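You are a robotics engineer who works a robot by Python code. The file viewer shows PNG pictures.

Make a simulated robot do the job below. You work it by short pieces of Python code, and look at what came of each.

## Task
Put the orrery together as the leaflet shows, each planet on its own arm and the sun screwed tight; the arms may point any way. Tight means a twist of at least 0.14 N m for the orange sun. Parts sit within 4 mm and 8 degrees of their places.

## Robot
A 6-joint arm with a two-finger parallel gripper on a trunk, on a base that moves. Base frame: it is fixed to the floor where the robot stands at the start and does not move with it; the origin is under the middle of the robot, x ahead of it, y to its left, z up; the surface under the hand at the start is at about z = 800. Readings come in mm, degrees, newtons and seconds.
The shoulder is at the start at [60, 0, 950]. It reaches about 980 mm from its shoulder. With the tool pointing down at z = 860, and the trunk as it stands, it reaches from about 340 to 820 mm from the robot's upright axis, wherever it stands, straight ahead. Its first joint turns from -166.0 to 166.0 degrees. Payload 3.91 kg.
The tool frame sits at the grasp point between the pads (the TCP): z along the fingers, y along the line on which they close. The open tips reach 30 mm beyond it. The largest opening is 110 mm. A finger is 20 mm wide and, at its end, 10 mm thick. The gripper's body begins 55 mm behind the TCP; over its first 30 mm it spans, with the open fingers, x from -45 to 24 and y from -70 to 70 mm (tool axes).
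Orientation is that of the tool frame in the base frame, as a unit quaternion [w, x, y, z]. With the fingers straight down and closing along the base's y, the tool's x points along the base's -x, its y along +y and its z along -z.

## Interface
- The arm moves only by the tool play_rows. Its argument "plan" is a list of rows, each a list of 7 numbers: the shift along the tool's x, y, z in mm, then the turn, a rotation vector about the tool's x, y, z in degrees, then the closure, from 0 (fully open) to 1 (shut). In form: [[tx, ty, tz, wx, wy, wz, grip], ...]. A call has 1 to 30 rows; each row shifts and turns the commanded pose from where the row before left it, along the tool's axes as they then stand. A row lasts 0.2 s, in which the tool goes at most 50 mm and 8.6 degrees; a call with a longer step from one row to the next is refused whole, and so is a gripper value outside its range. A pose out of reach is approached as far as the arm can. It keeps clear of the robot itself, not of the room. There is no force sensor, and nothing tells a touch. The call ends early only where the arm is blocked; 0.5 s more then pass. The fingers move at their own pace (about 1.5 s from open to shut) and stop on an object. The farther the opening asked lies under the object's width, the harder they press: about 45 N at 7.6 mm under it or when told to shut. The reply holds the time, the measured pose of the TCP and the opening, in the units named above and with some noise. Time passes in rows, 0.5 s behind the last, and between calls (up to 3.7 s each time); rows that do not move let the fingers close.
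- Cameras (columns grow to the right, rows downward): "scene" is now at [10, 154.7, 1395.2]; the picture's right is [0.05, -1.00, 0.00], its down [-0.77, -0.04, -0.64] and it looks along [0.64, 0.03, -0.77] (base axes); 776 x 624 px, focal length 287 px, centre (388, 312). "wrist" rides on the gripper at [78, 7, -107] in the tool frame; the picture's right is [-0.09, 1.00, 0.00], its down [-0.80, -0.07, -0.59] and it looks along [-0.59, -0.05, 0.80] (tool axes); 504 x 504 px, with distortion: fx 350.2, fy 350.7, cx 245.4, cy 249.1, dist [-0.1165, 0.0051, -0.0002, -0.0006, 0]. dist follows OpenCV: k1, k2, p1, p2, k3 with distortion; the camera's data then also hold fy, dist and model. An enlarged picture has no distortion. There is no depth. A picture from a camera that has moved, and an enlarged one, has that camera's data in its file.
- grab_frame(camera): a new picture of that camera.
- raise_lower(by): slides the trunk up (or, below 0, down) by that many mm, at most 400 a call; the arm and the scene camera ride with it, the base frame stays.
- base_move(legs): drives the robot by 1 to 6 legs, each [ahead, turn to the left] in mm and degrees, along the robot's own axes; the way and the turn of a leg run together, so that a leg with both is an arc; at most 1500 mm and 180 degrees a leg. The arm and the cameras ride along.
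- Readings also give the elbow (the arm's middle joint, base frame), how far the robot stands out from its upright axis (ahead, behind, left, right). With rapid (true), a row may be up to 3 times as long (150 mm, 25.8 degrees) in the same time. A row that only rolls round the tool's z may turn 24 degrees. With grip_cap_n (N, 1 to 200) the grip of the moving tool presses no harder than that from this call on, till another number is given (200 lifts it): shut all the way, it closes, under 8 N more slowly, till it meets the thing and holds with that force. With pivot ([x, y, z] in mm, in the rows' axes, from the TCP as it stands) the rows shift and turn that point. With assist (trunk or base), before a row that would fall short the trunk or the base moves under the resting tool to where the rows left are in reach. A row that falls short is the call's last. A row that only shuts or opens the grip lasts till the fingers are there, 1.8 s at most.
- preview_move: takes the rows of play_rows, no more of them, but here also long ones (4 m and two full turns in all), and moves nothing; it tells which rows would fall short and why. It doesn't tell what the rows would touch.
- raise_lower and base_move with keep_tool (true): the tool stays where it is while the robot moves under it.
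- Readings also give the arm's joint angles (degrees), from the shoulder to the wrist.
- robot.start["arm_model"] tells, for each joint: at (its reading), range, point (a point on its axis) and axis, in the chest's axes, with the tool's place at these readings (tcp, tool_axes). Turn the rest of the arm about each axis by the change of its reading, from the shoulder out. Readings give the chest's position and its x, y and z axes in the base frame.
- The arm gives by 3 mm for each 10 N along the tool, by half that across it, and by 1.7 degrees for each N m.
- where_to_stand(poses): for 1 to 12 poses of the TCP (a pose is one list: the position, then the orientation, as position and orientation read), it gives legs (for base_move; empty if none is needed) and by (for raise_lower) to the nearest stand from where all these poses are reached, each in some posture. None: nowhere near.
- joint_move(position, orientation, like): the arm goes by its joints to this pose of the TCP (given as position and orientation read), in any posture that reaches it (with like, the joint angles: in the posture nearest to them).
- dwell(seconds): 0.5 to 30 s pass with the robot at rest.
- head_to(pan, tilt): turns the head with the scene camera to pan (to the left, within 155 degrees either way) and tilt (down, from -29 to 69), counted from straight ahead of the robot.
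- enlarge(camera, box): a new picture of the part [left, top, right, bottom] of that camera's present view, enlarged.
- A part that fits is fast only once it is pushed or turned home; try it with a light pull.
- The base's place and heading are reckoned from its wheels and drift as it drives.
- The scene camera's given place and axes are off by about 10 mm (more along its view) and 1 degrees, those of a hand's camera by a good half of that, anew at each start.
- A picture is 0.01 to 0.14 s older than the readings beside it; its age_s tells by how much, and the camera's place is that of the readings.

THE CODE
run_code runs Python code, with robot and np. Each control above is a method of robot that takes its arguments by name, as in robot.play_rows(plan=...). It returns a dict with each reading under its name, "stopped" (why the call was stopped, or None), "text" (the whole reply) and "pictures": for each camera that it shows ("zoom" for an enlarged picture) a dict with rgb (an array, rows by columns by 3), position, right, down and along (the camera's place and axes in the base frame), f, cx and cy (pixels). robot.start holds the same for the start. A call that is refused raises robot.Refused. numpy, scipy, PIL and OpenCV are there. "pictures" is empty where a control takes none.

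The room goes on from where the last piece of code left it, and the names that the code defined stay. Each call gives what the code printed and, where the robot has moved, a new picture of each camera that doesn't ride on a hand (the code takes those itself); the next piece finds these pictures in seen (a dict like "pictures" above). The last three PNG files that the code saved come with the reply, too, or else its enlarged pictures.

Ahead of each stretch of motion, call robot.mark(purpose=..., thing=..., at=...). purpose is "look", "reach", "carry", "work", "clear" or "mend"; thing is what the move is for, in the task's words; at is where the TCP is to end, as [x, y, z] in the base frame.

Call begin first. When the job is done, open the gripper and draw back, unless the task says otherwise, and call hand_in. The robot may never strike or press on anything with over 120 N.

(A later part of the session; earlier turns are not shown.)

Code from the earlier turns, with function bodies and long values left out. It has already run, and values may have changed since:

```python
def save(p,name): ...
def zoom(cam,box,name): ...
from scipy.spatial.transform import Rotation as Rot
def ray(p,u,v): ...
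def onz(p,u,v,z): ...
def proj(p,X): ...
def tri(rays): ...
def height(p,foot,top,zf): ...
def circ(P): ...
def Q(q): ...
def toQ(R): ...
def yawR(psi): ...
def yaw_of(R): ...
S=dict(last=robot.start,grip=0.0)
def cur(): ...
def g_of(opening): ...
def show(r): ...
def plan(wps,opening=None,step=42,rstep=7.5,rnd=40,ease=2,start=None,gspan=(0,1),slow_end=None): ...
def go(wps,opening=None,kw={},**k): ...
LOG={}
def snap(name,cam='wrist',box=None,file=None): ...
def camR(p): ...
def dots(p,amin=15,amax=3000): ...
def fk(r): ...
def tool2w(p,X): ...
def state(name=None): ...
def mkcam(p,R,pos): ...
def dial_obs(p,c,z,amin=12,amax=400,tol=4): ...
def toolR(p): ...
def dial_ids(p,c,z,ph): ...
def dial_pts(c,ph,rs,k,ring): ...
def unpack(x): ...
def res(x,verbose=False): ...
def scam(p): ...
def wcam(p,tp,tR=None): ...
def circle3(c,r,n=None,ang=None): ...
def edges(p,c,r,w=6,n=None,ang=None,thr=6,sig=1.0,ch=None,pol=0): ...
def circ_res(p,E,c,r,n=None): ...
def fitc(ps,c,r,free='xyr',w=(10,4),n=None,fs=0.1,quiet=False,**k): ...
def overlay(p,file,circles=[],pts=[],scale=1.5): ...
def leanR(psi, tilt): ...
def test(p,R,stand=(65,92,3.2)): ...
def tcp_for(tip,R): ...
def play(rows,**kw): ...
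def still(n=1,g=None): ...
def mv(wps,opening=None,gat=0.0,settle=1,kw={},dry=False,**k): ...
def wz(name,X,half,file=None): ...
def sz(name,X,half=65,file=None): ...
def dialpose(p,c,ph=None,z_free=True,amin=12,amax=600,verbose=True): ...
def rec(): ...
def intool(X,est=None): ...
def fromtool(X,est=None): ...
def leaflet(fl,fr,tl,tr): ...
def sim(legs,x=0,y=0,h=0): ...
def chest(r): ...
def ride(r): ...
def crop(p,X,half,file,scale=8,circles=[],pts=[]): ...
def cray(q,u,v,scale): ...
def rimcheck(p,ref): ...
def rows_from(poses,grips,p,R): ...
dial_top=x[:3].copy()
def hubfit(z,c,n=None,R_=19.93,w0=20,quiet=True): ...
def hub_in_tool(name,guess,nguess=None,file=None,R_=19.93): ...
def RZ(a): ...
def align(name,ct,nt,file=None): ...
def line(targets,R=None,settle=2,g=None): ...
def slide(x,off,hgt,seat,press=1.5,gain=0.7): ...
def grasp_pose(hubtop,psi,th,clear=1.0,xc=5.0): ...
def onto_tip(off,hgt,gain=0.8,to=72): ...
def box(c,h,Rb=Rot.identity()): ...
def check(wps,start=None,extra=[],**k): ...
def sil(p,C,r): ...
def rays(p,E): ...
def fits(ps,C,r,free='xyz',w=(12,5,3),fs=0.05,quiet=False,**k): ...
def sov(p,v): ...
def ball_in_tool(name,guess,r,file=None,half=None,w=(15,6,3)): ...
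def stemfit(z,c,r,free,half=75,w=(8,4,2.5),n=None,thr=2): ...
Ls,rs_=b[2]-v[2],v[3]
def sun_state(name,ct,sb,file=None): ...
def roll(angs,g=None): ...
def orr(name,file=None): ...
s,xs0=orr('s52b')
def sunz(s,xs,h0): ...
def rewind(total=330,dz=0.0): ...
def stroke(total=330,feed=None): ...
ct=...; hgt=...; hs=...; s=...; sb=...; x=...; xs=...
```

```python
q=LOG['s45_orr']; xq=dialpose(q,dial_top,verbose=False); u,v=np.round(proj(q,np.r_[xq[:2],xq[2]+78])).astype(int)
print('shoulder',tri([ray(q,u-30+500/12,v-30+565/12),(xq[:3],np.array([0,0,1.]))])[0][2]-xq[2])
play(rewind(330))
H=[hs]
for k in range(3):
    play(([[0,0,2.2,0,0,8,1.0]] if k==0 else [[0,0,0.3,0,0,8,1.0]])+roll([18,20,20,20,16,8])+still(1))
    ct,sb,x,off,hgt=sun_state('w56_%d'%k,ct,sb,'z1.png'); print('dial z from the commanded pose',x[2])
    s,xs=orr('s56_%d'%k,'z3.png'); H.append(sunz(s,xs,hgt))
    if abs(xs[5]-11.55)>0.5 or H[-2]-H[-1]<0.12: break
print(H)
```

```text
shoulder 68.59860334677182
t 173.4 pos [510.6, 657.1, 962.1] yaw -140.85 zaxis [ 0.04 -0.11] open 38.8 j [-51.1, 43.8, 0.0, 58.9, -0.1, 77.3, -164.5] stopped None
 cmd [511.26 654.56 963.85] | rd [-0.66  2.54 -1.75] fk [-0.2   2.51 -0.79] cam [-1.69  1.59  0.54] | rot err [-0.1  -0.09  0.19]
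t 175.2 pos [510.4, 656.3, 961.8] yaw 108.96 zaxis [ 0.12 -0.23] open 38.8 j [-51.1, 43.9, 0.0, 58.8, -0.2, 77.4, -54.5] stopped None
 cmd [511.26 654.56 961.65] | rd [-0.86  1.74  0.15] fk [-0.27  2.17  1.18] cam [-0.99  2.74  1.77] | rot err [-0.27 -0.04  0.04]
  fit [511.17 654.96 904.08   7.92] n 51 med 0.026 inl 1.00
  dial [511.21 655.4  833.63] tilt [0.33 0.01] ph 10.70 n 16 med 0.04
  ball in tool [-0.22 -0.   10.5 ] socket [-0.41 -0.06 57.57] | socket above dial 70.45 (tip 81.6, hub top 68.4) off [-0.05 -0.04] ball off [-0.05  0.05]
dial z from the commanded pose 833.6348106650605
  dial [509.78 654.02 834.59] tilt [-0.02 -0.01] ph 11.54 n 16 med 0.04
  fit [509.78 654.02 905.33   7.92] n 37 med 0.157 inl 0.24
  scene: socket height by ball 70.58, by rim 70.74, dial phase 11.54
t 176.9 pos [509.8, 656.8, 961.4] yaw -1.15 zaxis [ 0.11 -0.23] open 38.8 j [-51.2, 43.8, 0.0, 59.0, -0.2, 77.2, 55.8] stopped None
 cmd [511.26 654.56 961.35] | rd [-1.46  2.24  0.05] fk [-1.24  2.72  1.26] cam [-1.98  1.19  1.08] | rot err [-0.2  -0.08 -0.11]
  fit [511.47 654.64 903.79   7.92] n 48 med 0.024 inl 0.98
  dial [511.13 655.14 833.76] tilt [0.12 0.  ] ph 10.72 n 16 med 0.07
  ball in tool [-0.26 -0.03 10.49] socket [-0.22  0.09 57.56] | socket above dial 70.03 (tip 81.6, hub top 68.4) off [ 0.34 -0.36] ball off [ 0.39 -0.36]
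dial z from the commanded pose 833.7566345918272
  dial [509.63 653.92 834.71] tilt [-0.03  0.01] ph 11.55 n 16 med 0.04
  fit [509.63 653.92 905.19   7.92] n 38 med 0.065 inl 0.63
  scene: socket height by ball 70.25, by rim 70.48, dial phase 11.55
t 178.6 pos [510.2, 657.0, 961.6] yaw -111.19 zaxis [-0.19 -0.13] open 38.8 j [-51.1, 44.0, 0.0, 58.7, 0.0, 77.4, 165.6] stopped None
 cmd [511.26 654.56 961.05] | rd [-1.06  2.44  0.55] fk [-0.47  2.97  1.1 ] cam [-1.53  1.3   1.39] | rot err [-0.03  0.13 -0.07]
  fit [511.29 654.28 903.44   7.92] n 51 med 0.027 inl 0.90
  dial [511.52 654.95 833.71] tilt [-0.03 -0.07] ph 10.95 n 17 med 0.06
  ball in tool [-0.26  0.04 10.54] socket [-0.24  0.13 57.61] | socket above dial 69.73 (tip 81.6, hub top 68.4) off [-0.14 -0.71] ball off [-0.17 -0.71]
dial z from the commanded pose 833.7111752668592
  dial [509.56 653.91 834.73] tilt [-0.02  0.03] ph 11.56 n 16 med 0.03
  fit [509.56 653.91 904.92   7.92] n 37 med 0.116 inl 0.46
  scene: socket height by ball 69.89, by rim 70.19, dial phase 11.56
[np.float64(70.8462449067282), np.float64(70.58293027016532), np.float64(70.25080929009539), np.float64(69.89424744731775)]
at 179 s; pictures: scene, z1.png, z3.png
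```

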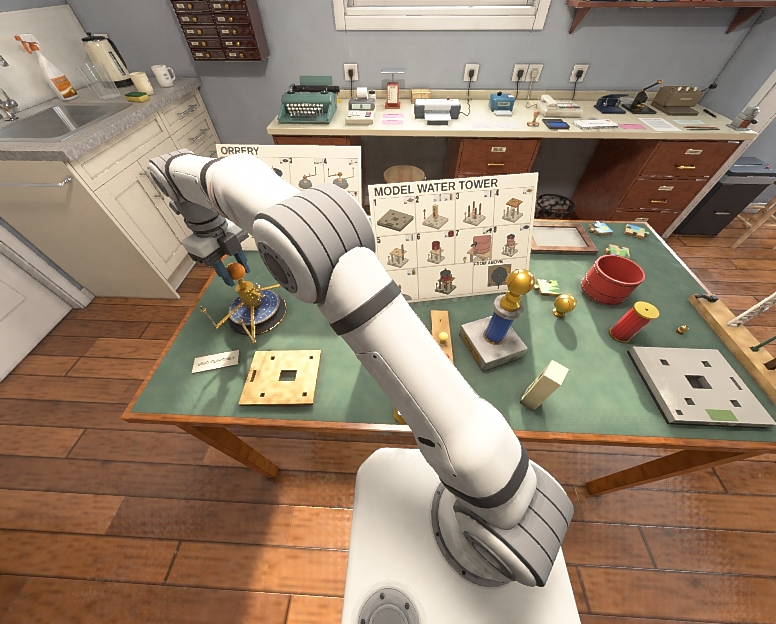

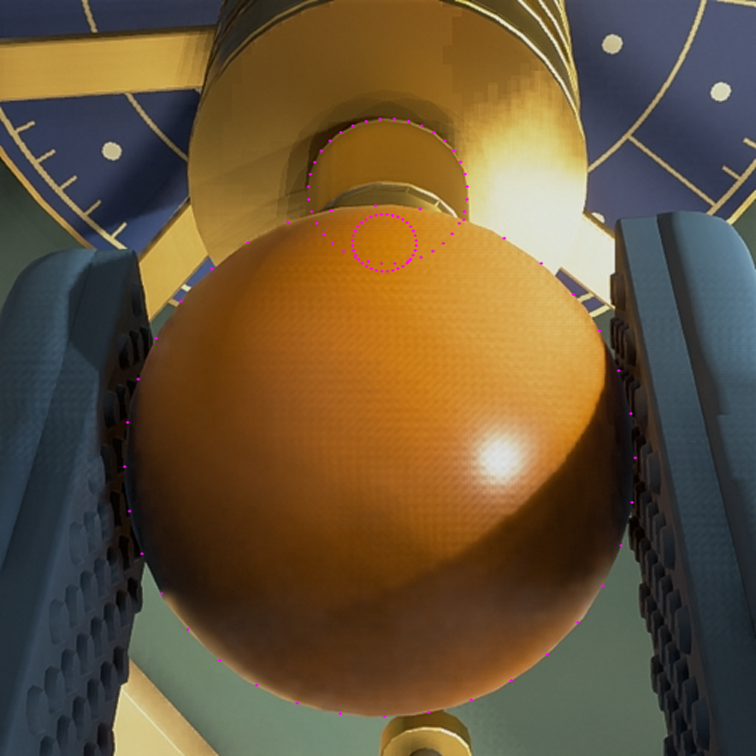

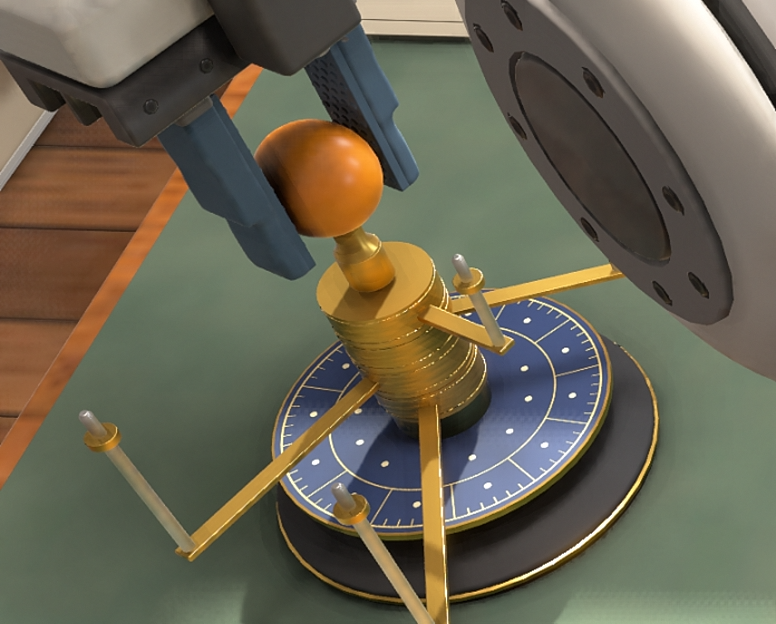

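```python
play(rewind(330,-1.8))
for k in range(2):
    play(([[0,0,2.0,0,0,8,1.0]] if k==0 else [[0,0,0.4,0,0,8,1.0]])+roll([19,22,22,22,22,22,20,8])+still(1))
    ct,sb,x,off,hgt=sun_state('w57_%d'%k,ct,sb,'z1.png'); print('dial z from the commanded pose',x[2])
    s,xs=orr('s57_%d'%k,'z3.png'); H.append(sunz(s,xs,hgt))
    if abs(xs[5]-11.55)>0.5 or H[-2]-H[-1]<0.25: break
print(np.round(H,2))
```

```text
t 184.3 pos [510.1, 656.7, 961.3] yaw -141.21 zaxis [-0.14 -0.29] open 38.8 j [-51.1, 44.0, 0.0, 58.7, -0.1, 77.5, -164.3] stopped None
 cmd [511.26 654.56 962.85] | rd [-1.16  2.14 -1.55] fk [-0.28  2.57 -0.76] cam [-1.95  2.07 -0.22] | rot err [-0.22  0.04 -0.08]
t 186.5 pos [510.3, 656.5, 959.0] yaw 54.26 zaxis [ 0.1 -0.2] open 39.1 j [-51.2, 44.0, 0.0, 58.9, -0.3, 77.1, 0.4] stopped None
 cmd [511.26 654.56 960.85] | rd [-0.96  1.94 -1.85] fk [-0.07  3.49 -0.39] cam [-1.18  2.79  0.5 ] | rot err [-0.25 -0.14  0.32]
  fit [510.36 653.59 904.84   7.92] n 46 med 0.023 inl 0.98
  dial [510.1  654.07 835.36] tilt [0.21 0.1 ] ph 10.27 n 17 med 0.05
  ball in tool [1.5  0.01 8.94] socket [ 1.31  0.15 56.02] | socket above dial 69.47 (tip 81.6, hub top 68.4) off [ 0.14 -0.23] ball off [ 0.06 -0.28]
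dial z from the commanded pose 835.3633787632701
  dial [510.02 654.09 834.39] tilt [ 0.02 -0.02] ph 11.54 n 17 med 0.06
  fit [510.02 654.09 904.32   7.92] n 33 med 0.075 inl 0.55
  scene: socket height by ball 69.59, by rim 69.93, dial phase 11.54
t 189.0 pos [509.8, 656.2, 958.5] yaw -110.62 zaxis [ 0.04 -0.25] open 39.1 j [-51.1, 43.9, 0.0, 59.3, -0.1, 76.9, 165.3] stopped None
 cmd [511.26 654.56 960.45] | rd [-1.46  1.64 -1.95] fk [-0.48  2.67 -1.46] cam [-1.5   0.75 -0.28] | rot err [-0.16 -0.07  0.29]
  fit [511.64 655.21 907.6    7.92] n 46 med 0.030 inl 0.89
  dial [511.07 654.83 835.44] tilt [0.06 0.06] ph 10.95 n 17 med 0.03
  ball in tool [2.44 0.36 5.78] socket [ 0.75  0.13 52.85] | socket above dial 72.16 (tip 81.6, hub top 68.4) off [0.49 0.45] ball off [1.27 2.01]
dial z from the commanded pose 835.4448631400498
  dial [509.54 654.   834.68] tilt [-0.01 -0.01] ph 11.26 n 17 med 0.04
  fit [509.54 654.   907.86   7.92] n 18 med 0.538 inl 0.17
  scene: socket height by ball 69.53, by rim 73.18, dial phase 11.26
[70.85 70.58 70.25 69.89 69.59 69.53]
at 189 s; pictures: scene, z1.png, z3.png
```

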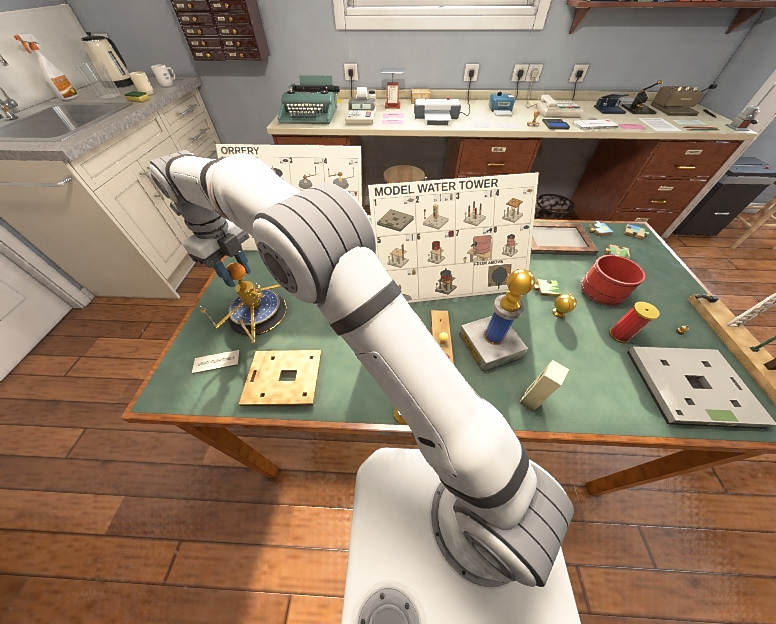

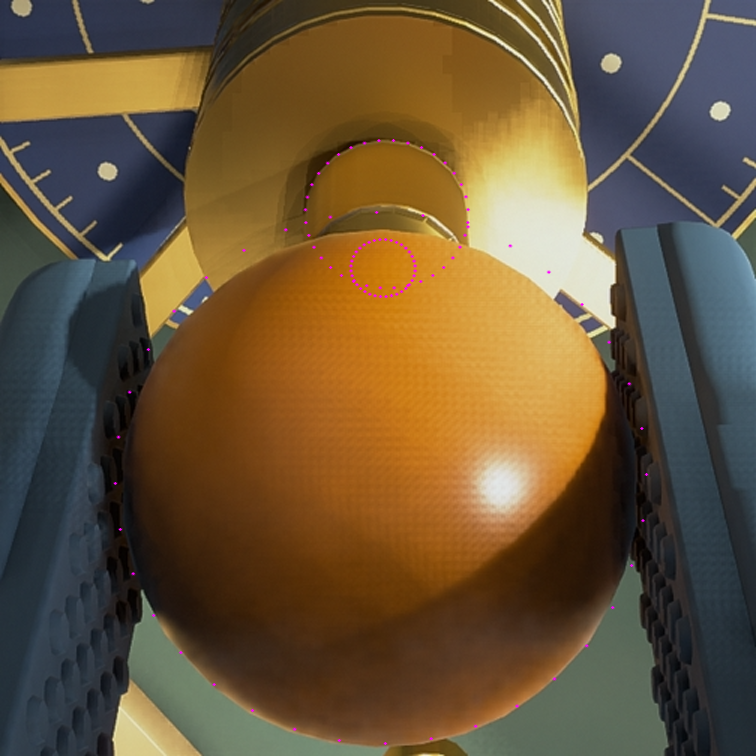

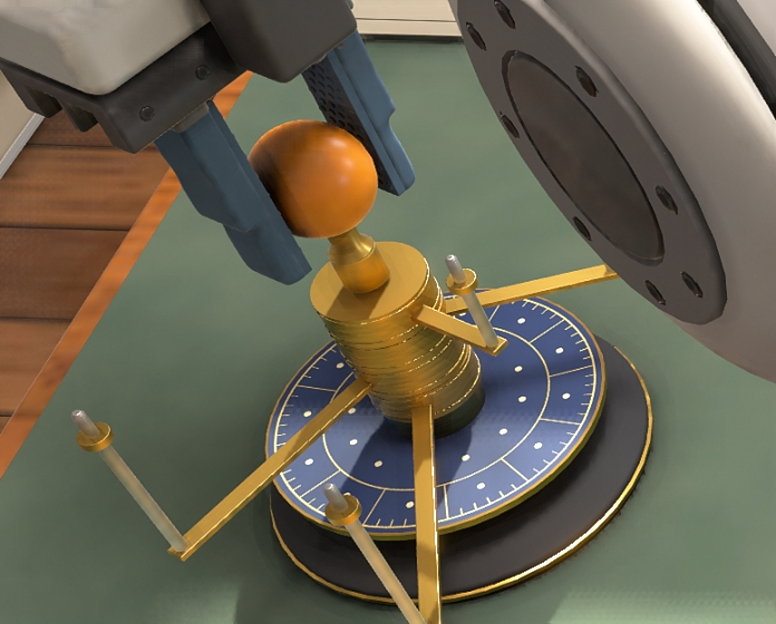

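```python
g=g_of(50)
play(still(1,g)+[[0,0,-3.5,0,0,-8,g]]+roll([-20,-20,-14,-8],g)+still(1,1.0)+still(2,1.0),grip_cap_n=32)
ct,sb,x,off,hgt=sun_state('w58',np.array([0,0,10.5]),np.array([0,0,57.5])); print('dial z from the commanded pose',x[2])
s,xs=orr('s58'); sunz(s,xs,69.5)
play([[0,0,1.5,0,0,1,1.0],[0,0,1.5,0,0,2,1.0]]+roll([4,5,5,5,4,2])+still(1))
ct,sb,x,off,hgt=sun_state('w59',ct,sb,'z1.png'); print('dial z from the commanded pose',x[2])
s,xs=orr('s59','z3.png'); sunz(s,xs,69.5)
```

```text
t 192.8 pos [508.9, 657.4, 962.6] yaw -41.22 zaxis [ 0.32 -0.12] open 38.4 j [-51.2, 43.6, 0.0, 59.2, -0.2, 77.1, 95.8] stopped None
 cmd [511.26 654.56 963.95] | rd [-2.36  2.84 -1.35] fk [-1.46  2.67 -0.59] cam [-2.7   1.66  0.75] | rot err [ 0.02 -0.23 -0.02]
  fit [511.32 654.39 904.46   7.92] n 49 med 0.026 inl 0.90
  dial [510.88 654.8  834.93] tilt [-0.17  0.19] ph 11.31 n 16 med 0.05
  ball in tool [-0.24  0.   12.42] socket [-0.17 -0.08 59.49] | socket above dial 69.52 (tip 81.6, hub top 68.4) off [ 0.22 -0.63] ball off [ 0.18 -0.75]
dial z from the commanded pose 834.9335224747695
  dial [509.5  654.01 834.61] tilt [-0.01  0.03] ph 11.27 n 16 med 0.07
  fit [509.5  654.01 904.51   7.92] n 35 med 0.092 inl 0.51
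  scene: socket height by ball 69.35, by rim 69.90, dial phase 11.27
t 194.8 pos [510.1, 656.8, 961.2] yaw -68.40 zaxis [0.06 0.09] open 38.8 j [-51.1, 43.8, 0.0, 59.2, 0.0, 76.9, 122.8] stopped None
 cmd [511.26 654.56 960.95] | rd [-1.16  2.24  0.25] fk [-0.83  2.61  0.42] cam [-1.86 -0.43  1.58] | rot err [ 0.15 -0.03  0.82]
  fit [511.12 654.69 903.06   7.92] n 41 med 0.039 inl 0.88
  dial [510.96 655.02 833.62] tilt [-0.33  0.13] ph 9.92 n 17 med 0.04
  ball in tool [ 0.3   0.04 10.82] socket [ 0.18 -0.07 57.89] | socket above dial 69.44 (tip 81.6, hub top 68.4) off [ 0.   -0.73] ball off [-0.05 -0.84]
dial z from the commanded pose 833.6210684045527
  dial [509.51 653.9  834.78] tilt [0.01 0.03] ph 11.26 n 16 med 0.06
  fit [509.51 653.9  904.65   7.92] n 28 med 0.122 inl 0.46
  scene: socket height by ball 69.64, by rim 69.87, dial phase 11.26
at 195 s; pictures: scene, z1.png, z3.png
```

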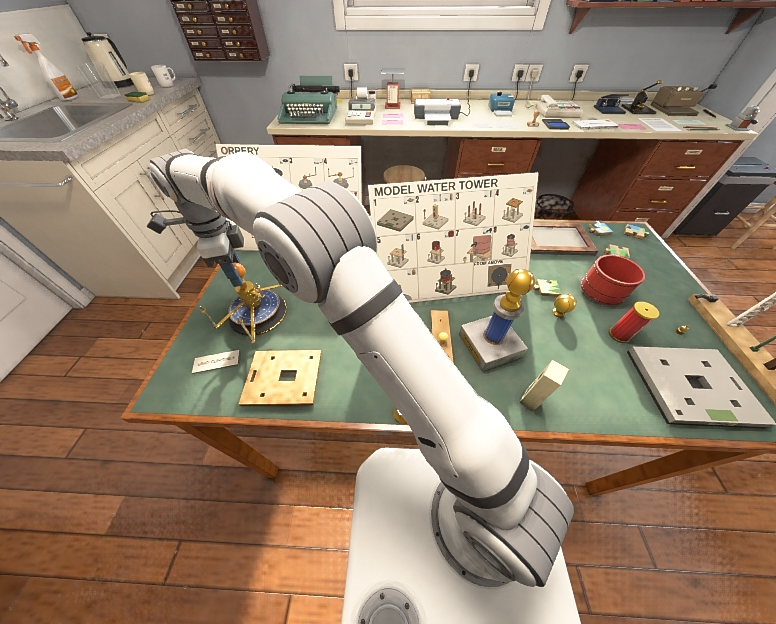

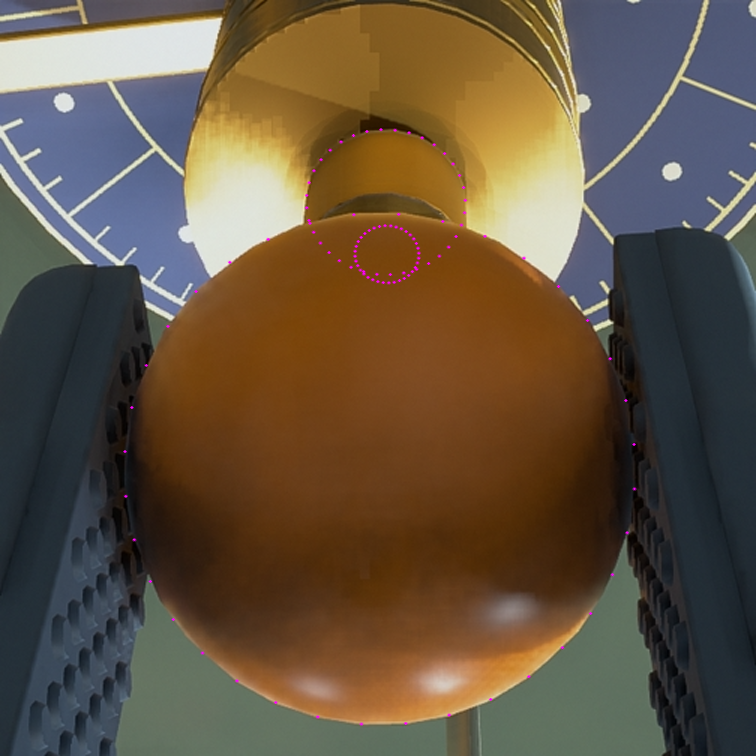

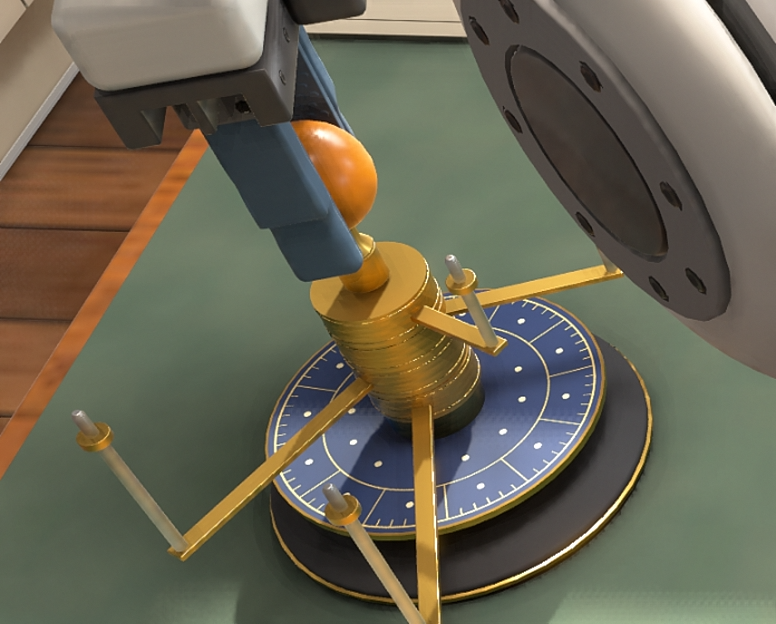

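```python
p0,Rn=S['cmd']; o=g_of(52); S['grip']=o
rows1=still(1,o)+mv([(p0+[0,0,62],Rn)],settle=0,dry=True,step=36,ease=1)
yel=np.array([459.0,171.5,838.0]); RY=yawR(-72)
wps=[((480,400,1015),RY),((460,180,965),RY),(np.r_[yel[:2],892],RY)]
if check(wps,(p0+[0,0,62],Rn),[(np.r_[yel[:2],856],RY)],rnd=60,step=46):
    robot.mark(purpose='clear',thing='sun',at=[float(v) for v in p0+[0,0,62]])
    play(rows1,grip_cap_n=40)
    robot.mark(purpose='reach',thing='yellow planet',at=[459,171.5,858])
    mv(wps,opening=38,gat=0.2,rnd=60,step=46,settle=1)
    z=wz('w60',yel-[0,0,8],45); v=fits([z],yel,10.93,'xyz',w=(30,8,3)); overlay(z,'z1.png',[sov(z,v),np.r_[v[:2],v[2]-27,5.5]])
    s=sz('s60',[430,150,900],90,'z2.png')
    s,xs=orr('s60_orr','z3.png'); sunz(s,xs,69.5)
```

```text
15 every row is in reach
t 196.1 pos [509.7, 657.7, 1022.2] yaw -69.06 zaxis [0.06 0.09] open 52.2 j [-51.1, 43.1, 0.0, 51.0, 0.0, 85.7, 123.7] stopped None
 cmd [ 511.26  654.58 1022.95] | rd [-1.56  3.12 -0.75] fk [-0.5   3.   -0.79] cam [-1.45  2.14 -0.58] | rot err [ 0.2  -0.05  0.04]
t 199.4 pos [458.7, 173.8, 888.4] yaw -71.93 zaxis [ 0.03 -0.16] open 38.5 j [-7.4, 4.8, 0.0, 133.5, -0.2, 41.7, 82.9] stopped None
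 cmd [458.99 171.47 891.96] | rd [-0.29  2.33 -3.56] fk [ 0.45  2.04 -2.85] cam [-0.97  0.6  -2.24] | rot err [-0.   -0.    0.16]
  sphere [461.37 171.32 836.9   10.93] n 90 med 0.018 inl 1.00
  dial [509.72 654.15 834.42] tilt [-0.03  0.03] ph 11.24 n 18 med 0.07
  fit [509.72 654.15 904.35   7.92] n 34 med 0.086 inl 0.50
  scene: socket height by ball 69.55, by rim 69.92, dial phase 11.24
at 199 s; pictures: scene, z1.png, z2.png, z3.png
```

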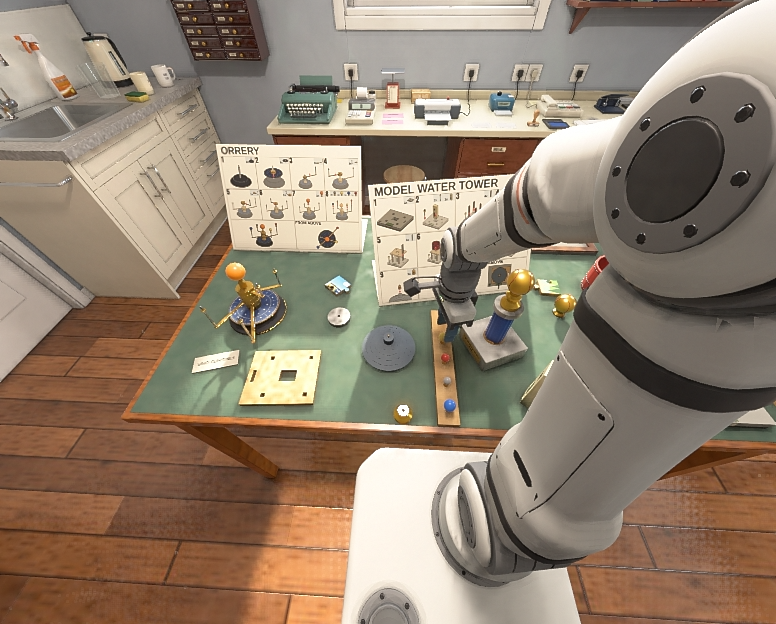

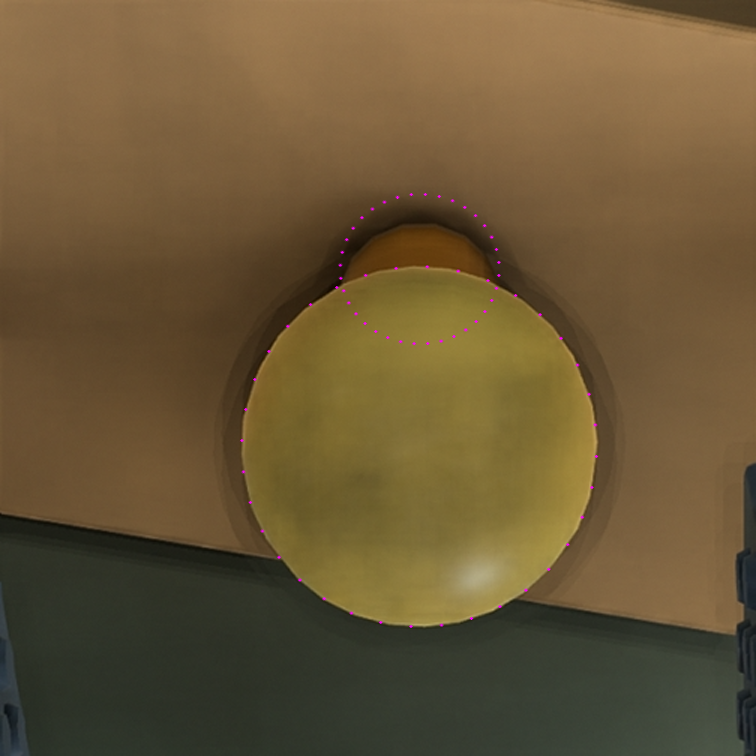

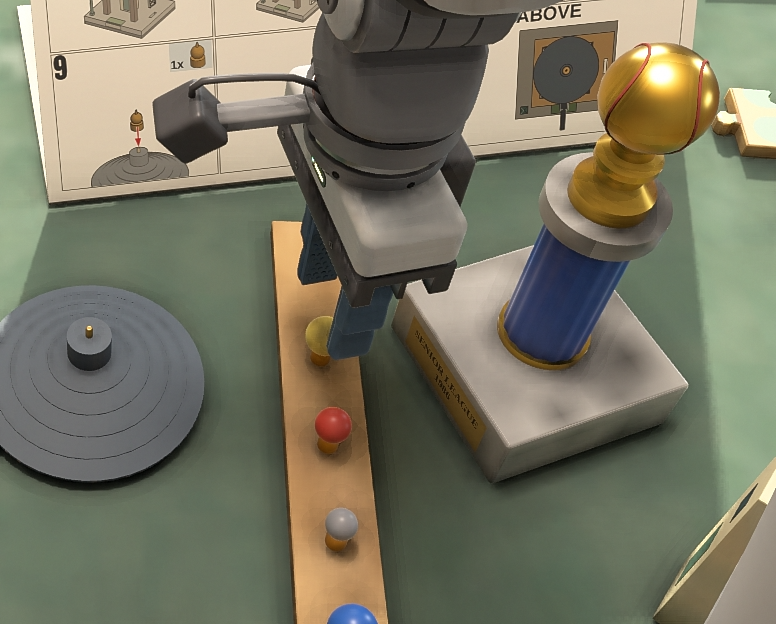

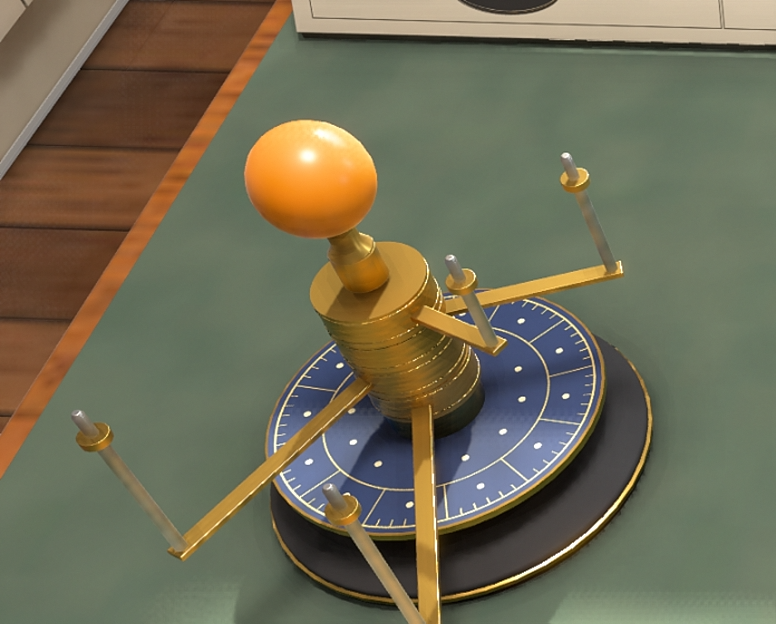

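```python
s=LOG['s60_orr']; PIN={}
for nm,tip,col in (('yellow',(566,156),(575,177)),('grey',(450,258),(461,280)),('red',(329,488),(342,508)),('blue',(78,414),(94,434))):
    T=onz(s,*tip,xs[2]+104.05); v=fitc([s],onz(s,*col,xs[2]+93.85),6,'xyr',w=(4,2.5),quiet=True); d=T-xs[:3]
    PIN[nm]=T-xs[:3]; print(nm,T,v,'radius %.2f dir %.1f'%(np.hypot(*d[:2]),np.degrees(np.arctan2(d[1],d[0]))))
yel=np.array([461.4,171.3,836.9])
z=LOG['w60']; v=stemfit(z,yel-[0,0,22.5],5.5,'zr',half=55); print('L',yel[2]-v[2])
mv([(np.r_[yel[:2],872],RY),(np.r_[yel[:2],yel[2]+20.5],RY)],step=14,rnd=10,settle=1)
ct=ball_in_tool('w61',[0,0,21],10.93,'z1.png',half=45)
z=LOG['w61']; b=fromtool(ct); v=stemfit(z,b-[0,0,22.5],5.5,'zr'); print('L',b[2]-v[2])
```

```text
yellow [543.09 581.16 938.47] [543.55 581.6  928.27   4.96] radius 80.26 dir -65.4
grey [490.16 601.71 938.47] [490.47 601.98 928.27   5.  ] radius 55.96 dir -110.5
red [391.82 599.14 938.47] [390.75 599.27 928.27   6.11] radius 130.10 dir -155.0
blue [411.93 690.38 938.47] [412.16 691.16 928.27   5.  ] radius 104.28 dir 159.7
  fit [461.4  171.3  814.66   5.37] n 36 med 0.022 inl 1.00
L 22.243297545184078
t 200.6 pos [458.5, 174.8, 855.7] yaw -71.93 zaxis [ 0.03 -0.16] open 38.5 j [-7.6, 9.0, 0.0, 135.3, -0.2, 35.6, 83.1] stopped None
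 cmd [461.36 171.29 857.36] | rd [-2.86  3.51 -1.66] fk [-0.99  3.73 -1.73] cam [-2.2   0.72 -0.36] | rot err [-0.1  -0.16  0.2 ]
  sphere [462.08 169.78 836.42  10.93] n 90 med 0.014 inl 1.00
  ball in tool [-1.65  0.23 20.94]
  fit [462.08 169.78 814.23   5.37] n 46 med 0.024 inl 0.96
L 22.19357188952779
at 201 s; pictures: scene, z1.png
```

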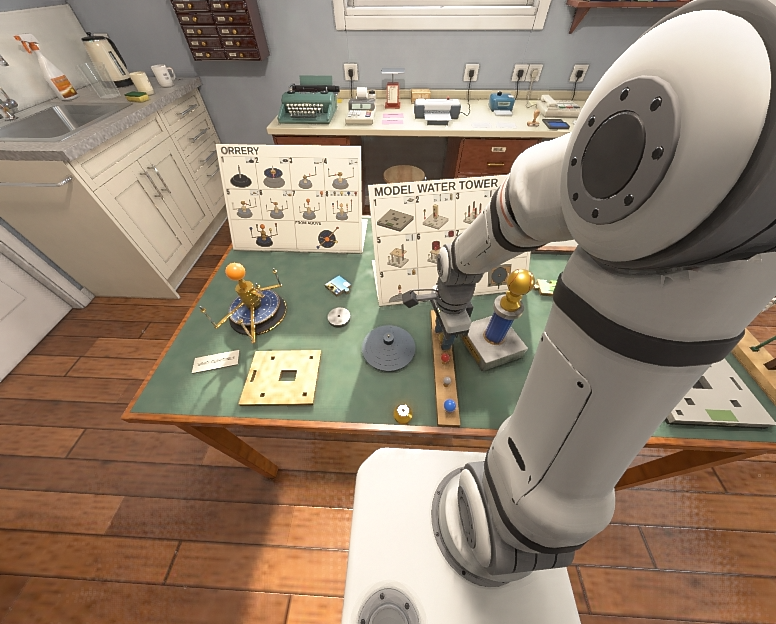

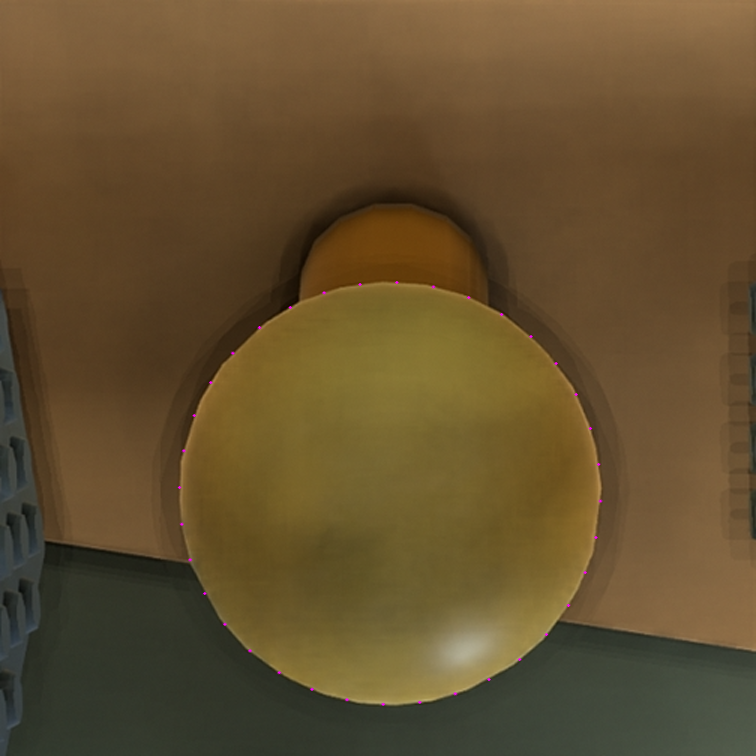

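```python
def planet_state(name,ct,r,L,file=None,rs=5.37):
    z=wz(name,fromtool(ct+[0,0,12]),48); v=fits([z],fromtool(ct),r,'xyz',w=(12,5,3),quiet=True,fs=0.03); ct=intool(v[:3])
    u=stemfit(z,v[:3]-[0,0,L],rs,'xy',half=65); sb=intool(u[:3]); print('  ball in tool',ct,'socket',sb,'opening',S['last']['opening'])
    if file: overlay(z,file,[sov(z,v),u])
    return ct,sb
def pin_state(name,nm,sb,file=None):
    zd=wz(name+'_dial',dial_top,135); x=dialpose(zd,dial_top); Rd=Rot.from_rotvec(np.radians([x[3],x[4],0])); n=Rd.apply([0,0,1.])
    T=x[:3]+Rd.apply(PIN[nm]); C=T-10.2*n
    z=wz(name+'_pin',C,42); v=fitc([z],C,5.0,'xy',w=(14,6,3),fs=0.04,thr=3); v2=fitc([z],v[:3],5.0,'xyz',w=(3,),fs=0.04,thr=3)
    B=fromtool(sb); d=B-v[:3]; h=d@n; off=d-h*n
    print('  pin vs scene value',v[:3]-C,'| socket above collar %.2f (tip 10.2), off'%h,off[:2])
    if file: overlay(z,file,[v,np.r_[v[:3]+10.2*n,1.3],np.r_[B,5.37]])
    return off,h,n,x
Lp=22.2; rp=10.93
play(still(1,1.0)+still(2,1.0))
robot.mark(purpose='carry',thing='yellow planet',at=[543,581,972])
p0=S['cmd'][0]
play(line([p0+[0,0,k] for k in (2,6,14,26,40,52,58)],settle=0))
ct,sb=planet_state('w62',ct,rp,Lp,'z1.png')
if S['last']['opening']>15:
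    R=yawR(-15); tp=np.array([511.0,654.4,835.0])+PIN['yellow']+[0,0,12]-R.apply(sb); print(tp)
    wps=[((470,260,1010),yawR(-65)),(tp+[-3,-25,30],R),(tp,R)]
    if check(wps,rnd=50,step=44):
        mv(wps,rnd=50,step=44,settle=2)
        ct,sb=planet_state('w63',ct,rp,Lp)
        off,h,n,x=pin_state('w63','yellow',sb,'z2.png'); s=sz('s63',[540,585,945],52,'z3.png')
```

```text
t 202.0 pos [459.4, 174.9, 856.5] yaw -71.93 zaxis [ 0.03 -0.16] open 19.7 j [-7.5, 9.0, 0.0, 135.2, -0.1, 35.8, 82.9] stopped None
 cmd [461.36 171.29 857.36] | rd [-1.96  3.61 -0.86] fk [-0.79  3.27 -1.4 ] cam [-2.69  1.78  0.31] | rot err [ 0.05 -0.07  0.19]
t 203.8 pos [460.5, 174.5, 912.9] yaw -71.93 zaxis [ 0.03 -0.16] open 19.7 j [-7.5, 2.4, 0.0, 131.5, -0.1, 46.1, 82.9] stopped None
 cmd [461.36 171.3  915.36] | rd [-0.86  3.2  -2.46] fk [-0.27  3.37 -1.93] cam [-1.13  2.71 -1.55] | rot err [ 0.01 -0.05  0.19]
  fit [462.12 169.49 871.78   5.37] n 44 med 0.026 inl 1.00
  ball in tool [-2.    0.05 21.38] socket [-1.95  0.17 43.58] opening 19.7
[542.45 581.75 994.63]
13 every row is in reach
t 206.8 pos [540.8, 584.8, 994.5] yaw -14.93 zaxis [-0.23  0.03] open 19.7 j [-45.0, 36.3, 0.0, 67.3, 0.2, 76.4, 63.3] stopped None
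 cmd [542.4  581.74 994.66] | rd [-1.6   3.06 -0.16] fk [-1.25  3.33  0.02] cam [-2.51  3.15  0.16] | rot err [0.14 0.16 0.2 ]
  fit [544.47 581.32 950.8    5.37] n 42 med 0.027 inl 0.95
  ball in tool [-2.17  0.03 21.67] socket [-2.11  0.13 43.87] opening 19.7
  dial [512.28 653.35 834.61] tilt [ 0.07 -0.43] ph 11.07 n 15 med 0.05
  fit [545.59 580.94 928.62   5.  ] n 87 med 0.070 inl 0.61
  fit [546.69 580.57 926.16   5.  ] n 87 med 0.032 inl 0.84
  pin vs scene value [0.64 0.69 0.  ] | socket above collar 22.18 (tip 10.2), off [-0.96  0.41]
at 207 s; pictures: scene, z1.png, z2.png, z3.png
```

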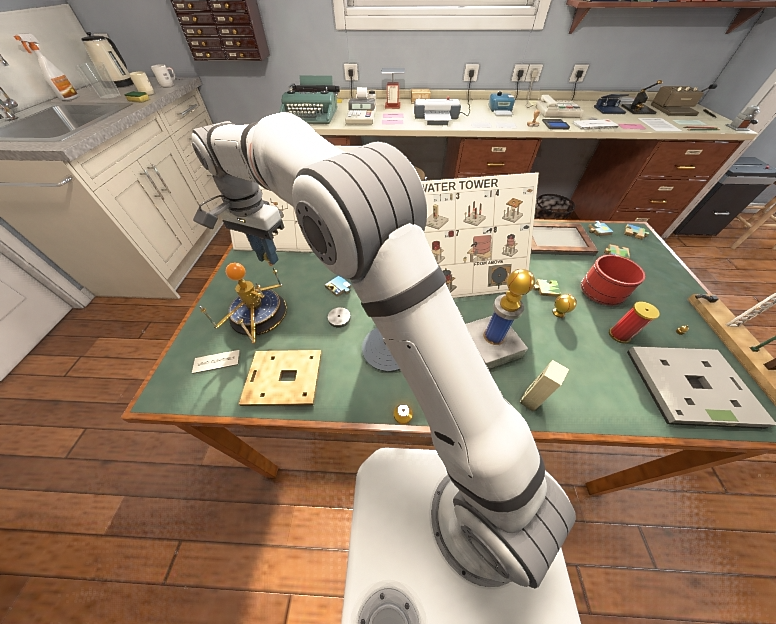

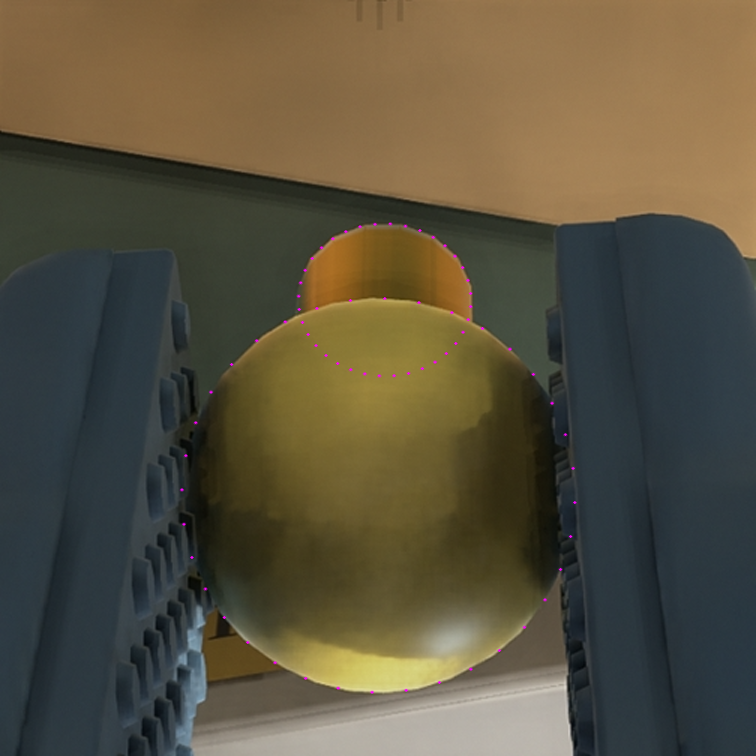

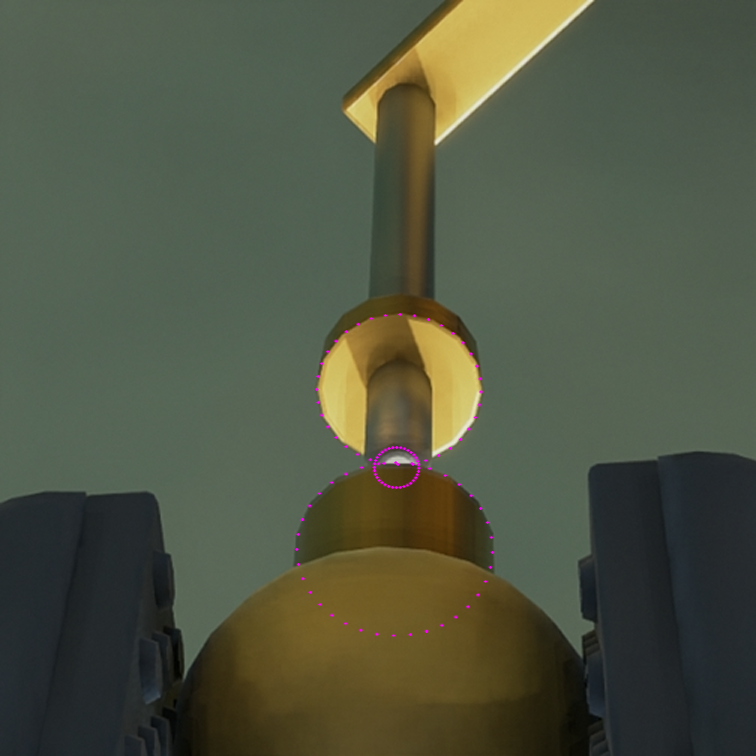

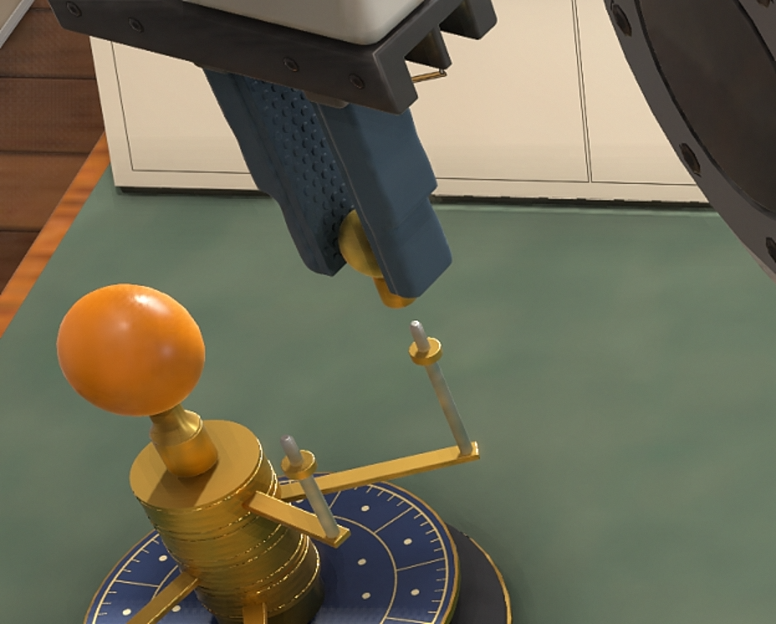

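```python
def scene_off(s,nm,h,xs_,file=None,half=(-70,40)):
    C=xs_[:3]+PIN[nm]-[0,0,10.2]; v=fitc([s],C,4.94,'xy',w=(5,2.5),quiet=True,fs=0.06)
    d=C-s['position']; az=np.degrees(np.arctan2(d[1],d[0]))+180
    u=fitc([s],v[:3]+[0,0,h],5.4,'xy',w=(6,3,2),ang=az+np.arange(half[0],half[1],3.),thr=2,fs=0.06,quiet=True)
    e=np.array([np.cos(np.radians(az-180)),np.sin(np.radians(az-180))]); o=(u-v)[:2]
    print('  scene off',o,'across view %.2f along %.2f'%(o@[-e[1],e[0]],o@e))
    if file: crop(s,v[:3]+[0,0,h/2+3],55,file,7,circles=[v,u])
    return o,e
o_,e=scene_off(s,'yellow',h,xs,'z1.png'); print('wrist across %.2f along %.2f'%(off[:2]@[-e[1],e[0]],off[:2]@e))
```

```text
scene off [-0.88  0.58] across view 0.97 along -0.40
wrist across 0.88 along -0.56
at 207 s; pictures: z1.png
```

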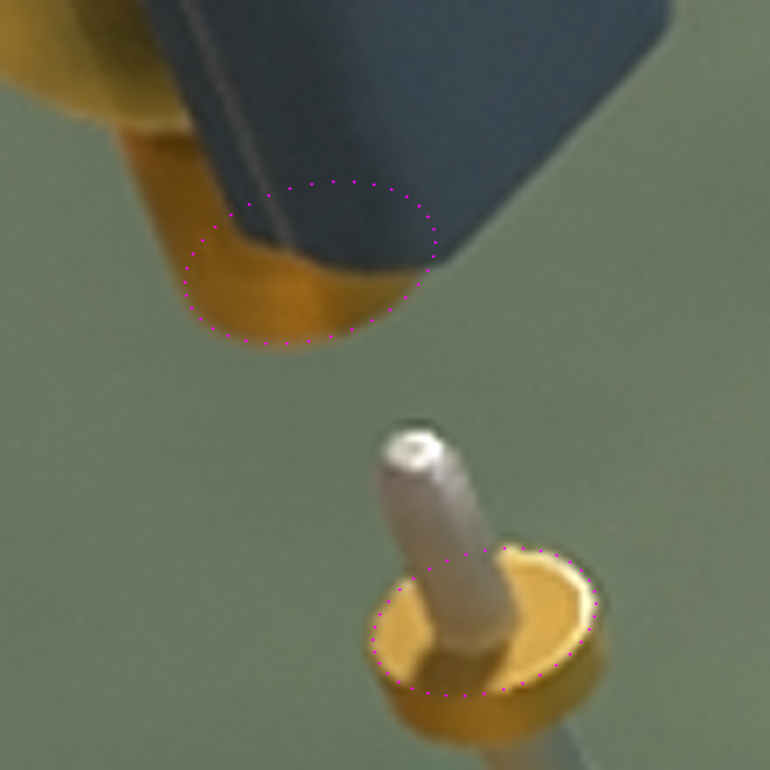

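```python
def pin_state(name,nm,sb,file=None):
    zd=wz(name+'_dial',dial_top,135); x=dialpose(zd,dial_top); Rd=Rot.from_rotvec(np.radians([x[3],x[4],0])); n=Rd.apply([0,0,1.])
    T=x[:3]+Rd.apply(PIN[nm]); C=T-10.2*n
    z=wz(name+'_pin',C,42); d=C-z['position']; az=np.degrees(np.arctan2(d[1],d[0]))+180
    B=fromtool(sb); hh=(B-C)@n; half=180 if hh>19 else 100 if hh>8 else 60
    v=fitc([z],C,4.94,'xy',w=(12,5,3),fs=0.04,thr=3,ang=az+np.arange(-half,half,3.))
    d=B-v[:3]; h=d@n; off=d-h*n
    print('  pin vs scene value',v[:3]-C,'| socket above collar %.2f (tip 10.2), off'%h,off[:2],'dial z %.2f'%x[2])
    if file: overlay(z,file,[v,np.r_[B,5.37]])
    return off,h,n,x
def down_to(off,h,to,gain=0.7,settle=1,fr=(0.25,0.6,0.87,1)):
    p0=S['cmd'][0]; c=-gain*np.r_[off[:2],0]; D=h-to
    play(line([p0+c*(0.8 if i==0 else 1)-[0,0,f*D] for i,f in enumerate(fr)],settle=settle))
down_to((off[:2]+o_)/2,h,12.2,settle=2)
ct,sb=planet_state('w64',ct,rp,Lp)
off,h,n,x=pin_state('w64','yellow',sb,'z2.png'); s=sz('s64',[540,585,945],52); o_,e=scene_off(s,'yellow',h,xs,'z1.png')
```

```text
t 208.1 pos [542.6, 584.1, 984.2] yaw -14.93 zaxis [-0.23  0.03] open 19.7 j [-44.8, 36.8, 0.0, 68.2, 0.2, 75.0, 63.1] stopped None
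 cmd [543.03 581.37 984.66] | rd [-0.43  2.73 -0.46] fk [ 0.63  3.28 -1.46] cam [-0.85  2.76 -0.23] | rot err [0.1  0.17 0.19]
  fit [545.04 580.96 940.86   5.37] n 35 med 0.029 inl 1.00
  ball in tool [-2.12  0.03 21.6 ] socket [-2.06  0.14 43.8 ] opening 19.7
  dial [510.72 653.49 835.75] tilt [ 0.05 -0.3 ] ph 11.10 n 12 med 0.05
  fit [544.09 581.18 929.71   4.94] n 67 med 0.067 inl 0.63
  pin vs scene value [0.49 0.76 0.  ] | socket above collar 11.15 (tip 10.2), off [ 1.01 -0.21] dial z 835.75
  scene off [ 1.22 -0.04] across view -0.72 along 0.99
at 208 s; pictures: scene, z2.png, z1.png
```

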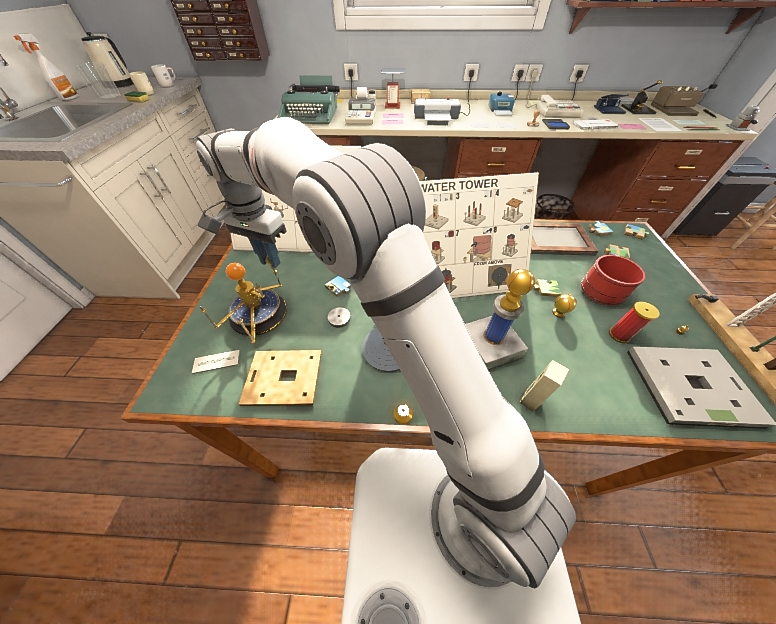

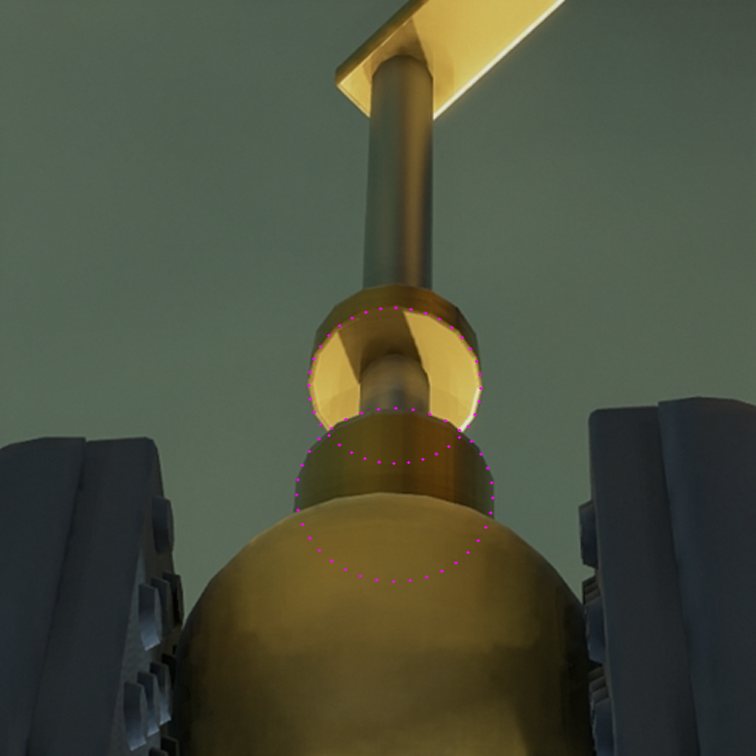

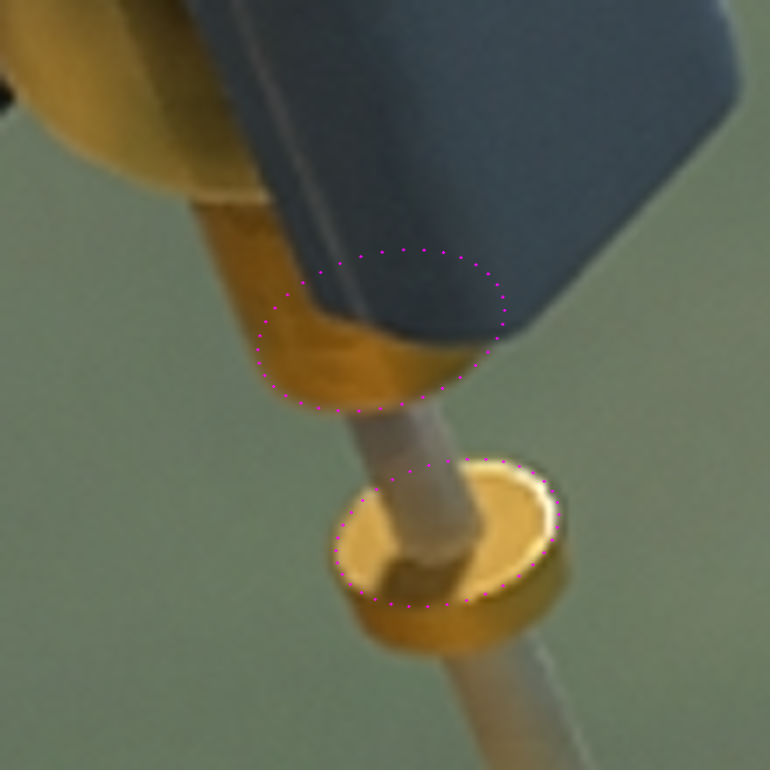

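```python
p0=S['cmd'][0]; c=np.array([-0.7,0.1,0])
play(line([p0+c-[0,0,0.3],p0+c-[0,0,1.5],p0+c-[0,0,3],p0+c-[0,0,4.5]],settle=1))
ct,sb=planet_state('w65',ct,rp,Lp)
off,h,n,x=pin_state('w65','yellow',sb,'z2.png'); s=sz('s65',[540,585,945],52); o_,e=scene_off(s,'yellow',h,xs,'z1.png')
```

```text
t 209.3 pos [542.1, 583.4, 978.3] yaw -14.93 zaxis [-0.33  0.16] open 19.7 j [-44.8, 36.8, 0.0, 68.9, 0.3, 74.3, 63.1] stopped None
 cmd [542.32 581.45 980.16] | rd [-0.22  1.95 -1.86] fk [ 0.58  2.87 -1.44] cam [-0.41  1.74 -1.58] | rot err [0.16 0.26 0.23]
  fit [544.3  581.06 936.36   5.37] n 40 med 0.034 inl 0.93
  ball in tool [-2.11  0.05 21.6 ] socket [-2.02  0.15 43.8 ] opening 19.7
  dial [510.34 654.26 835.23] tilt [-0.12 -0.27] ph 11.09 n 13 med 0.07
  fit [543.39 581.07 929.39   4.94] n 18 med 0.088 inl 0.50
  pin vs scene value [ 0.11 -0.4   0.  ] | socket above collar 6.97 (tip 10.2), off [ 0.95 -0.03] dial z 835.23
  scene off [1.37 0.36] across view -0.47 along 1.34
at 209 s; pictures: scene, z2.png, z1.png
```

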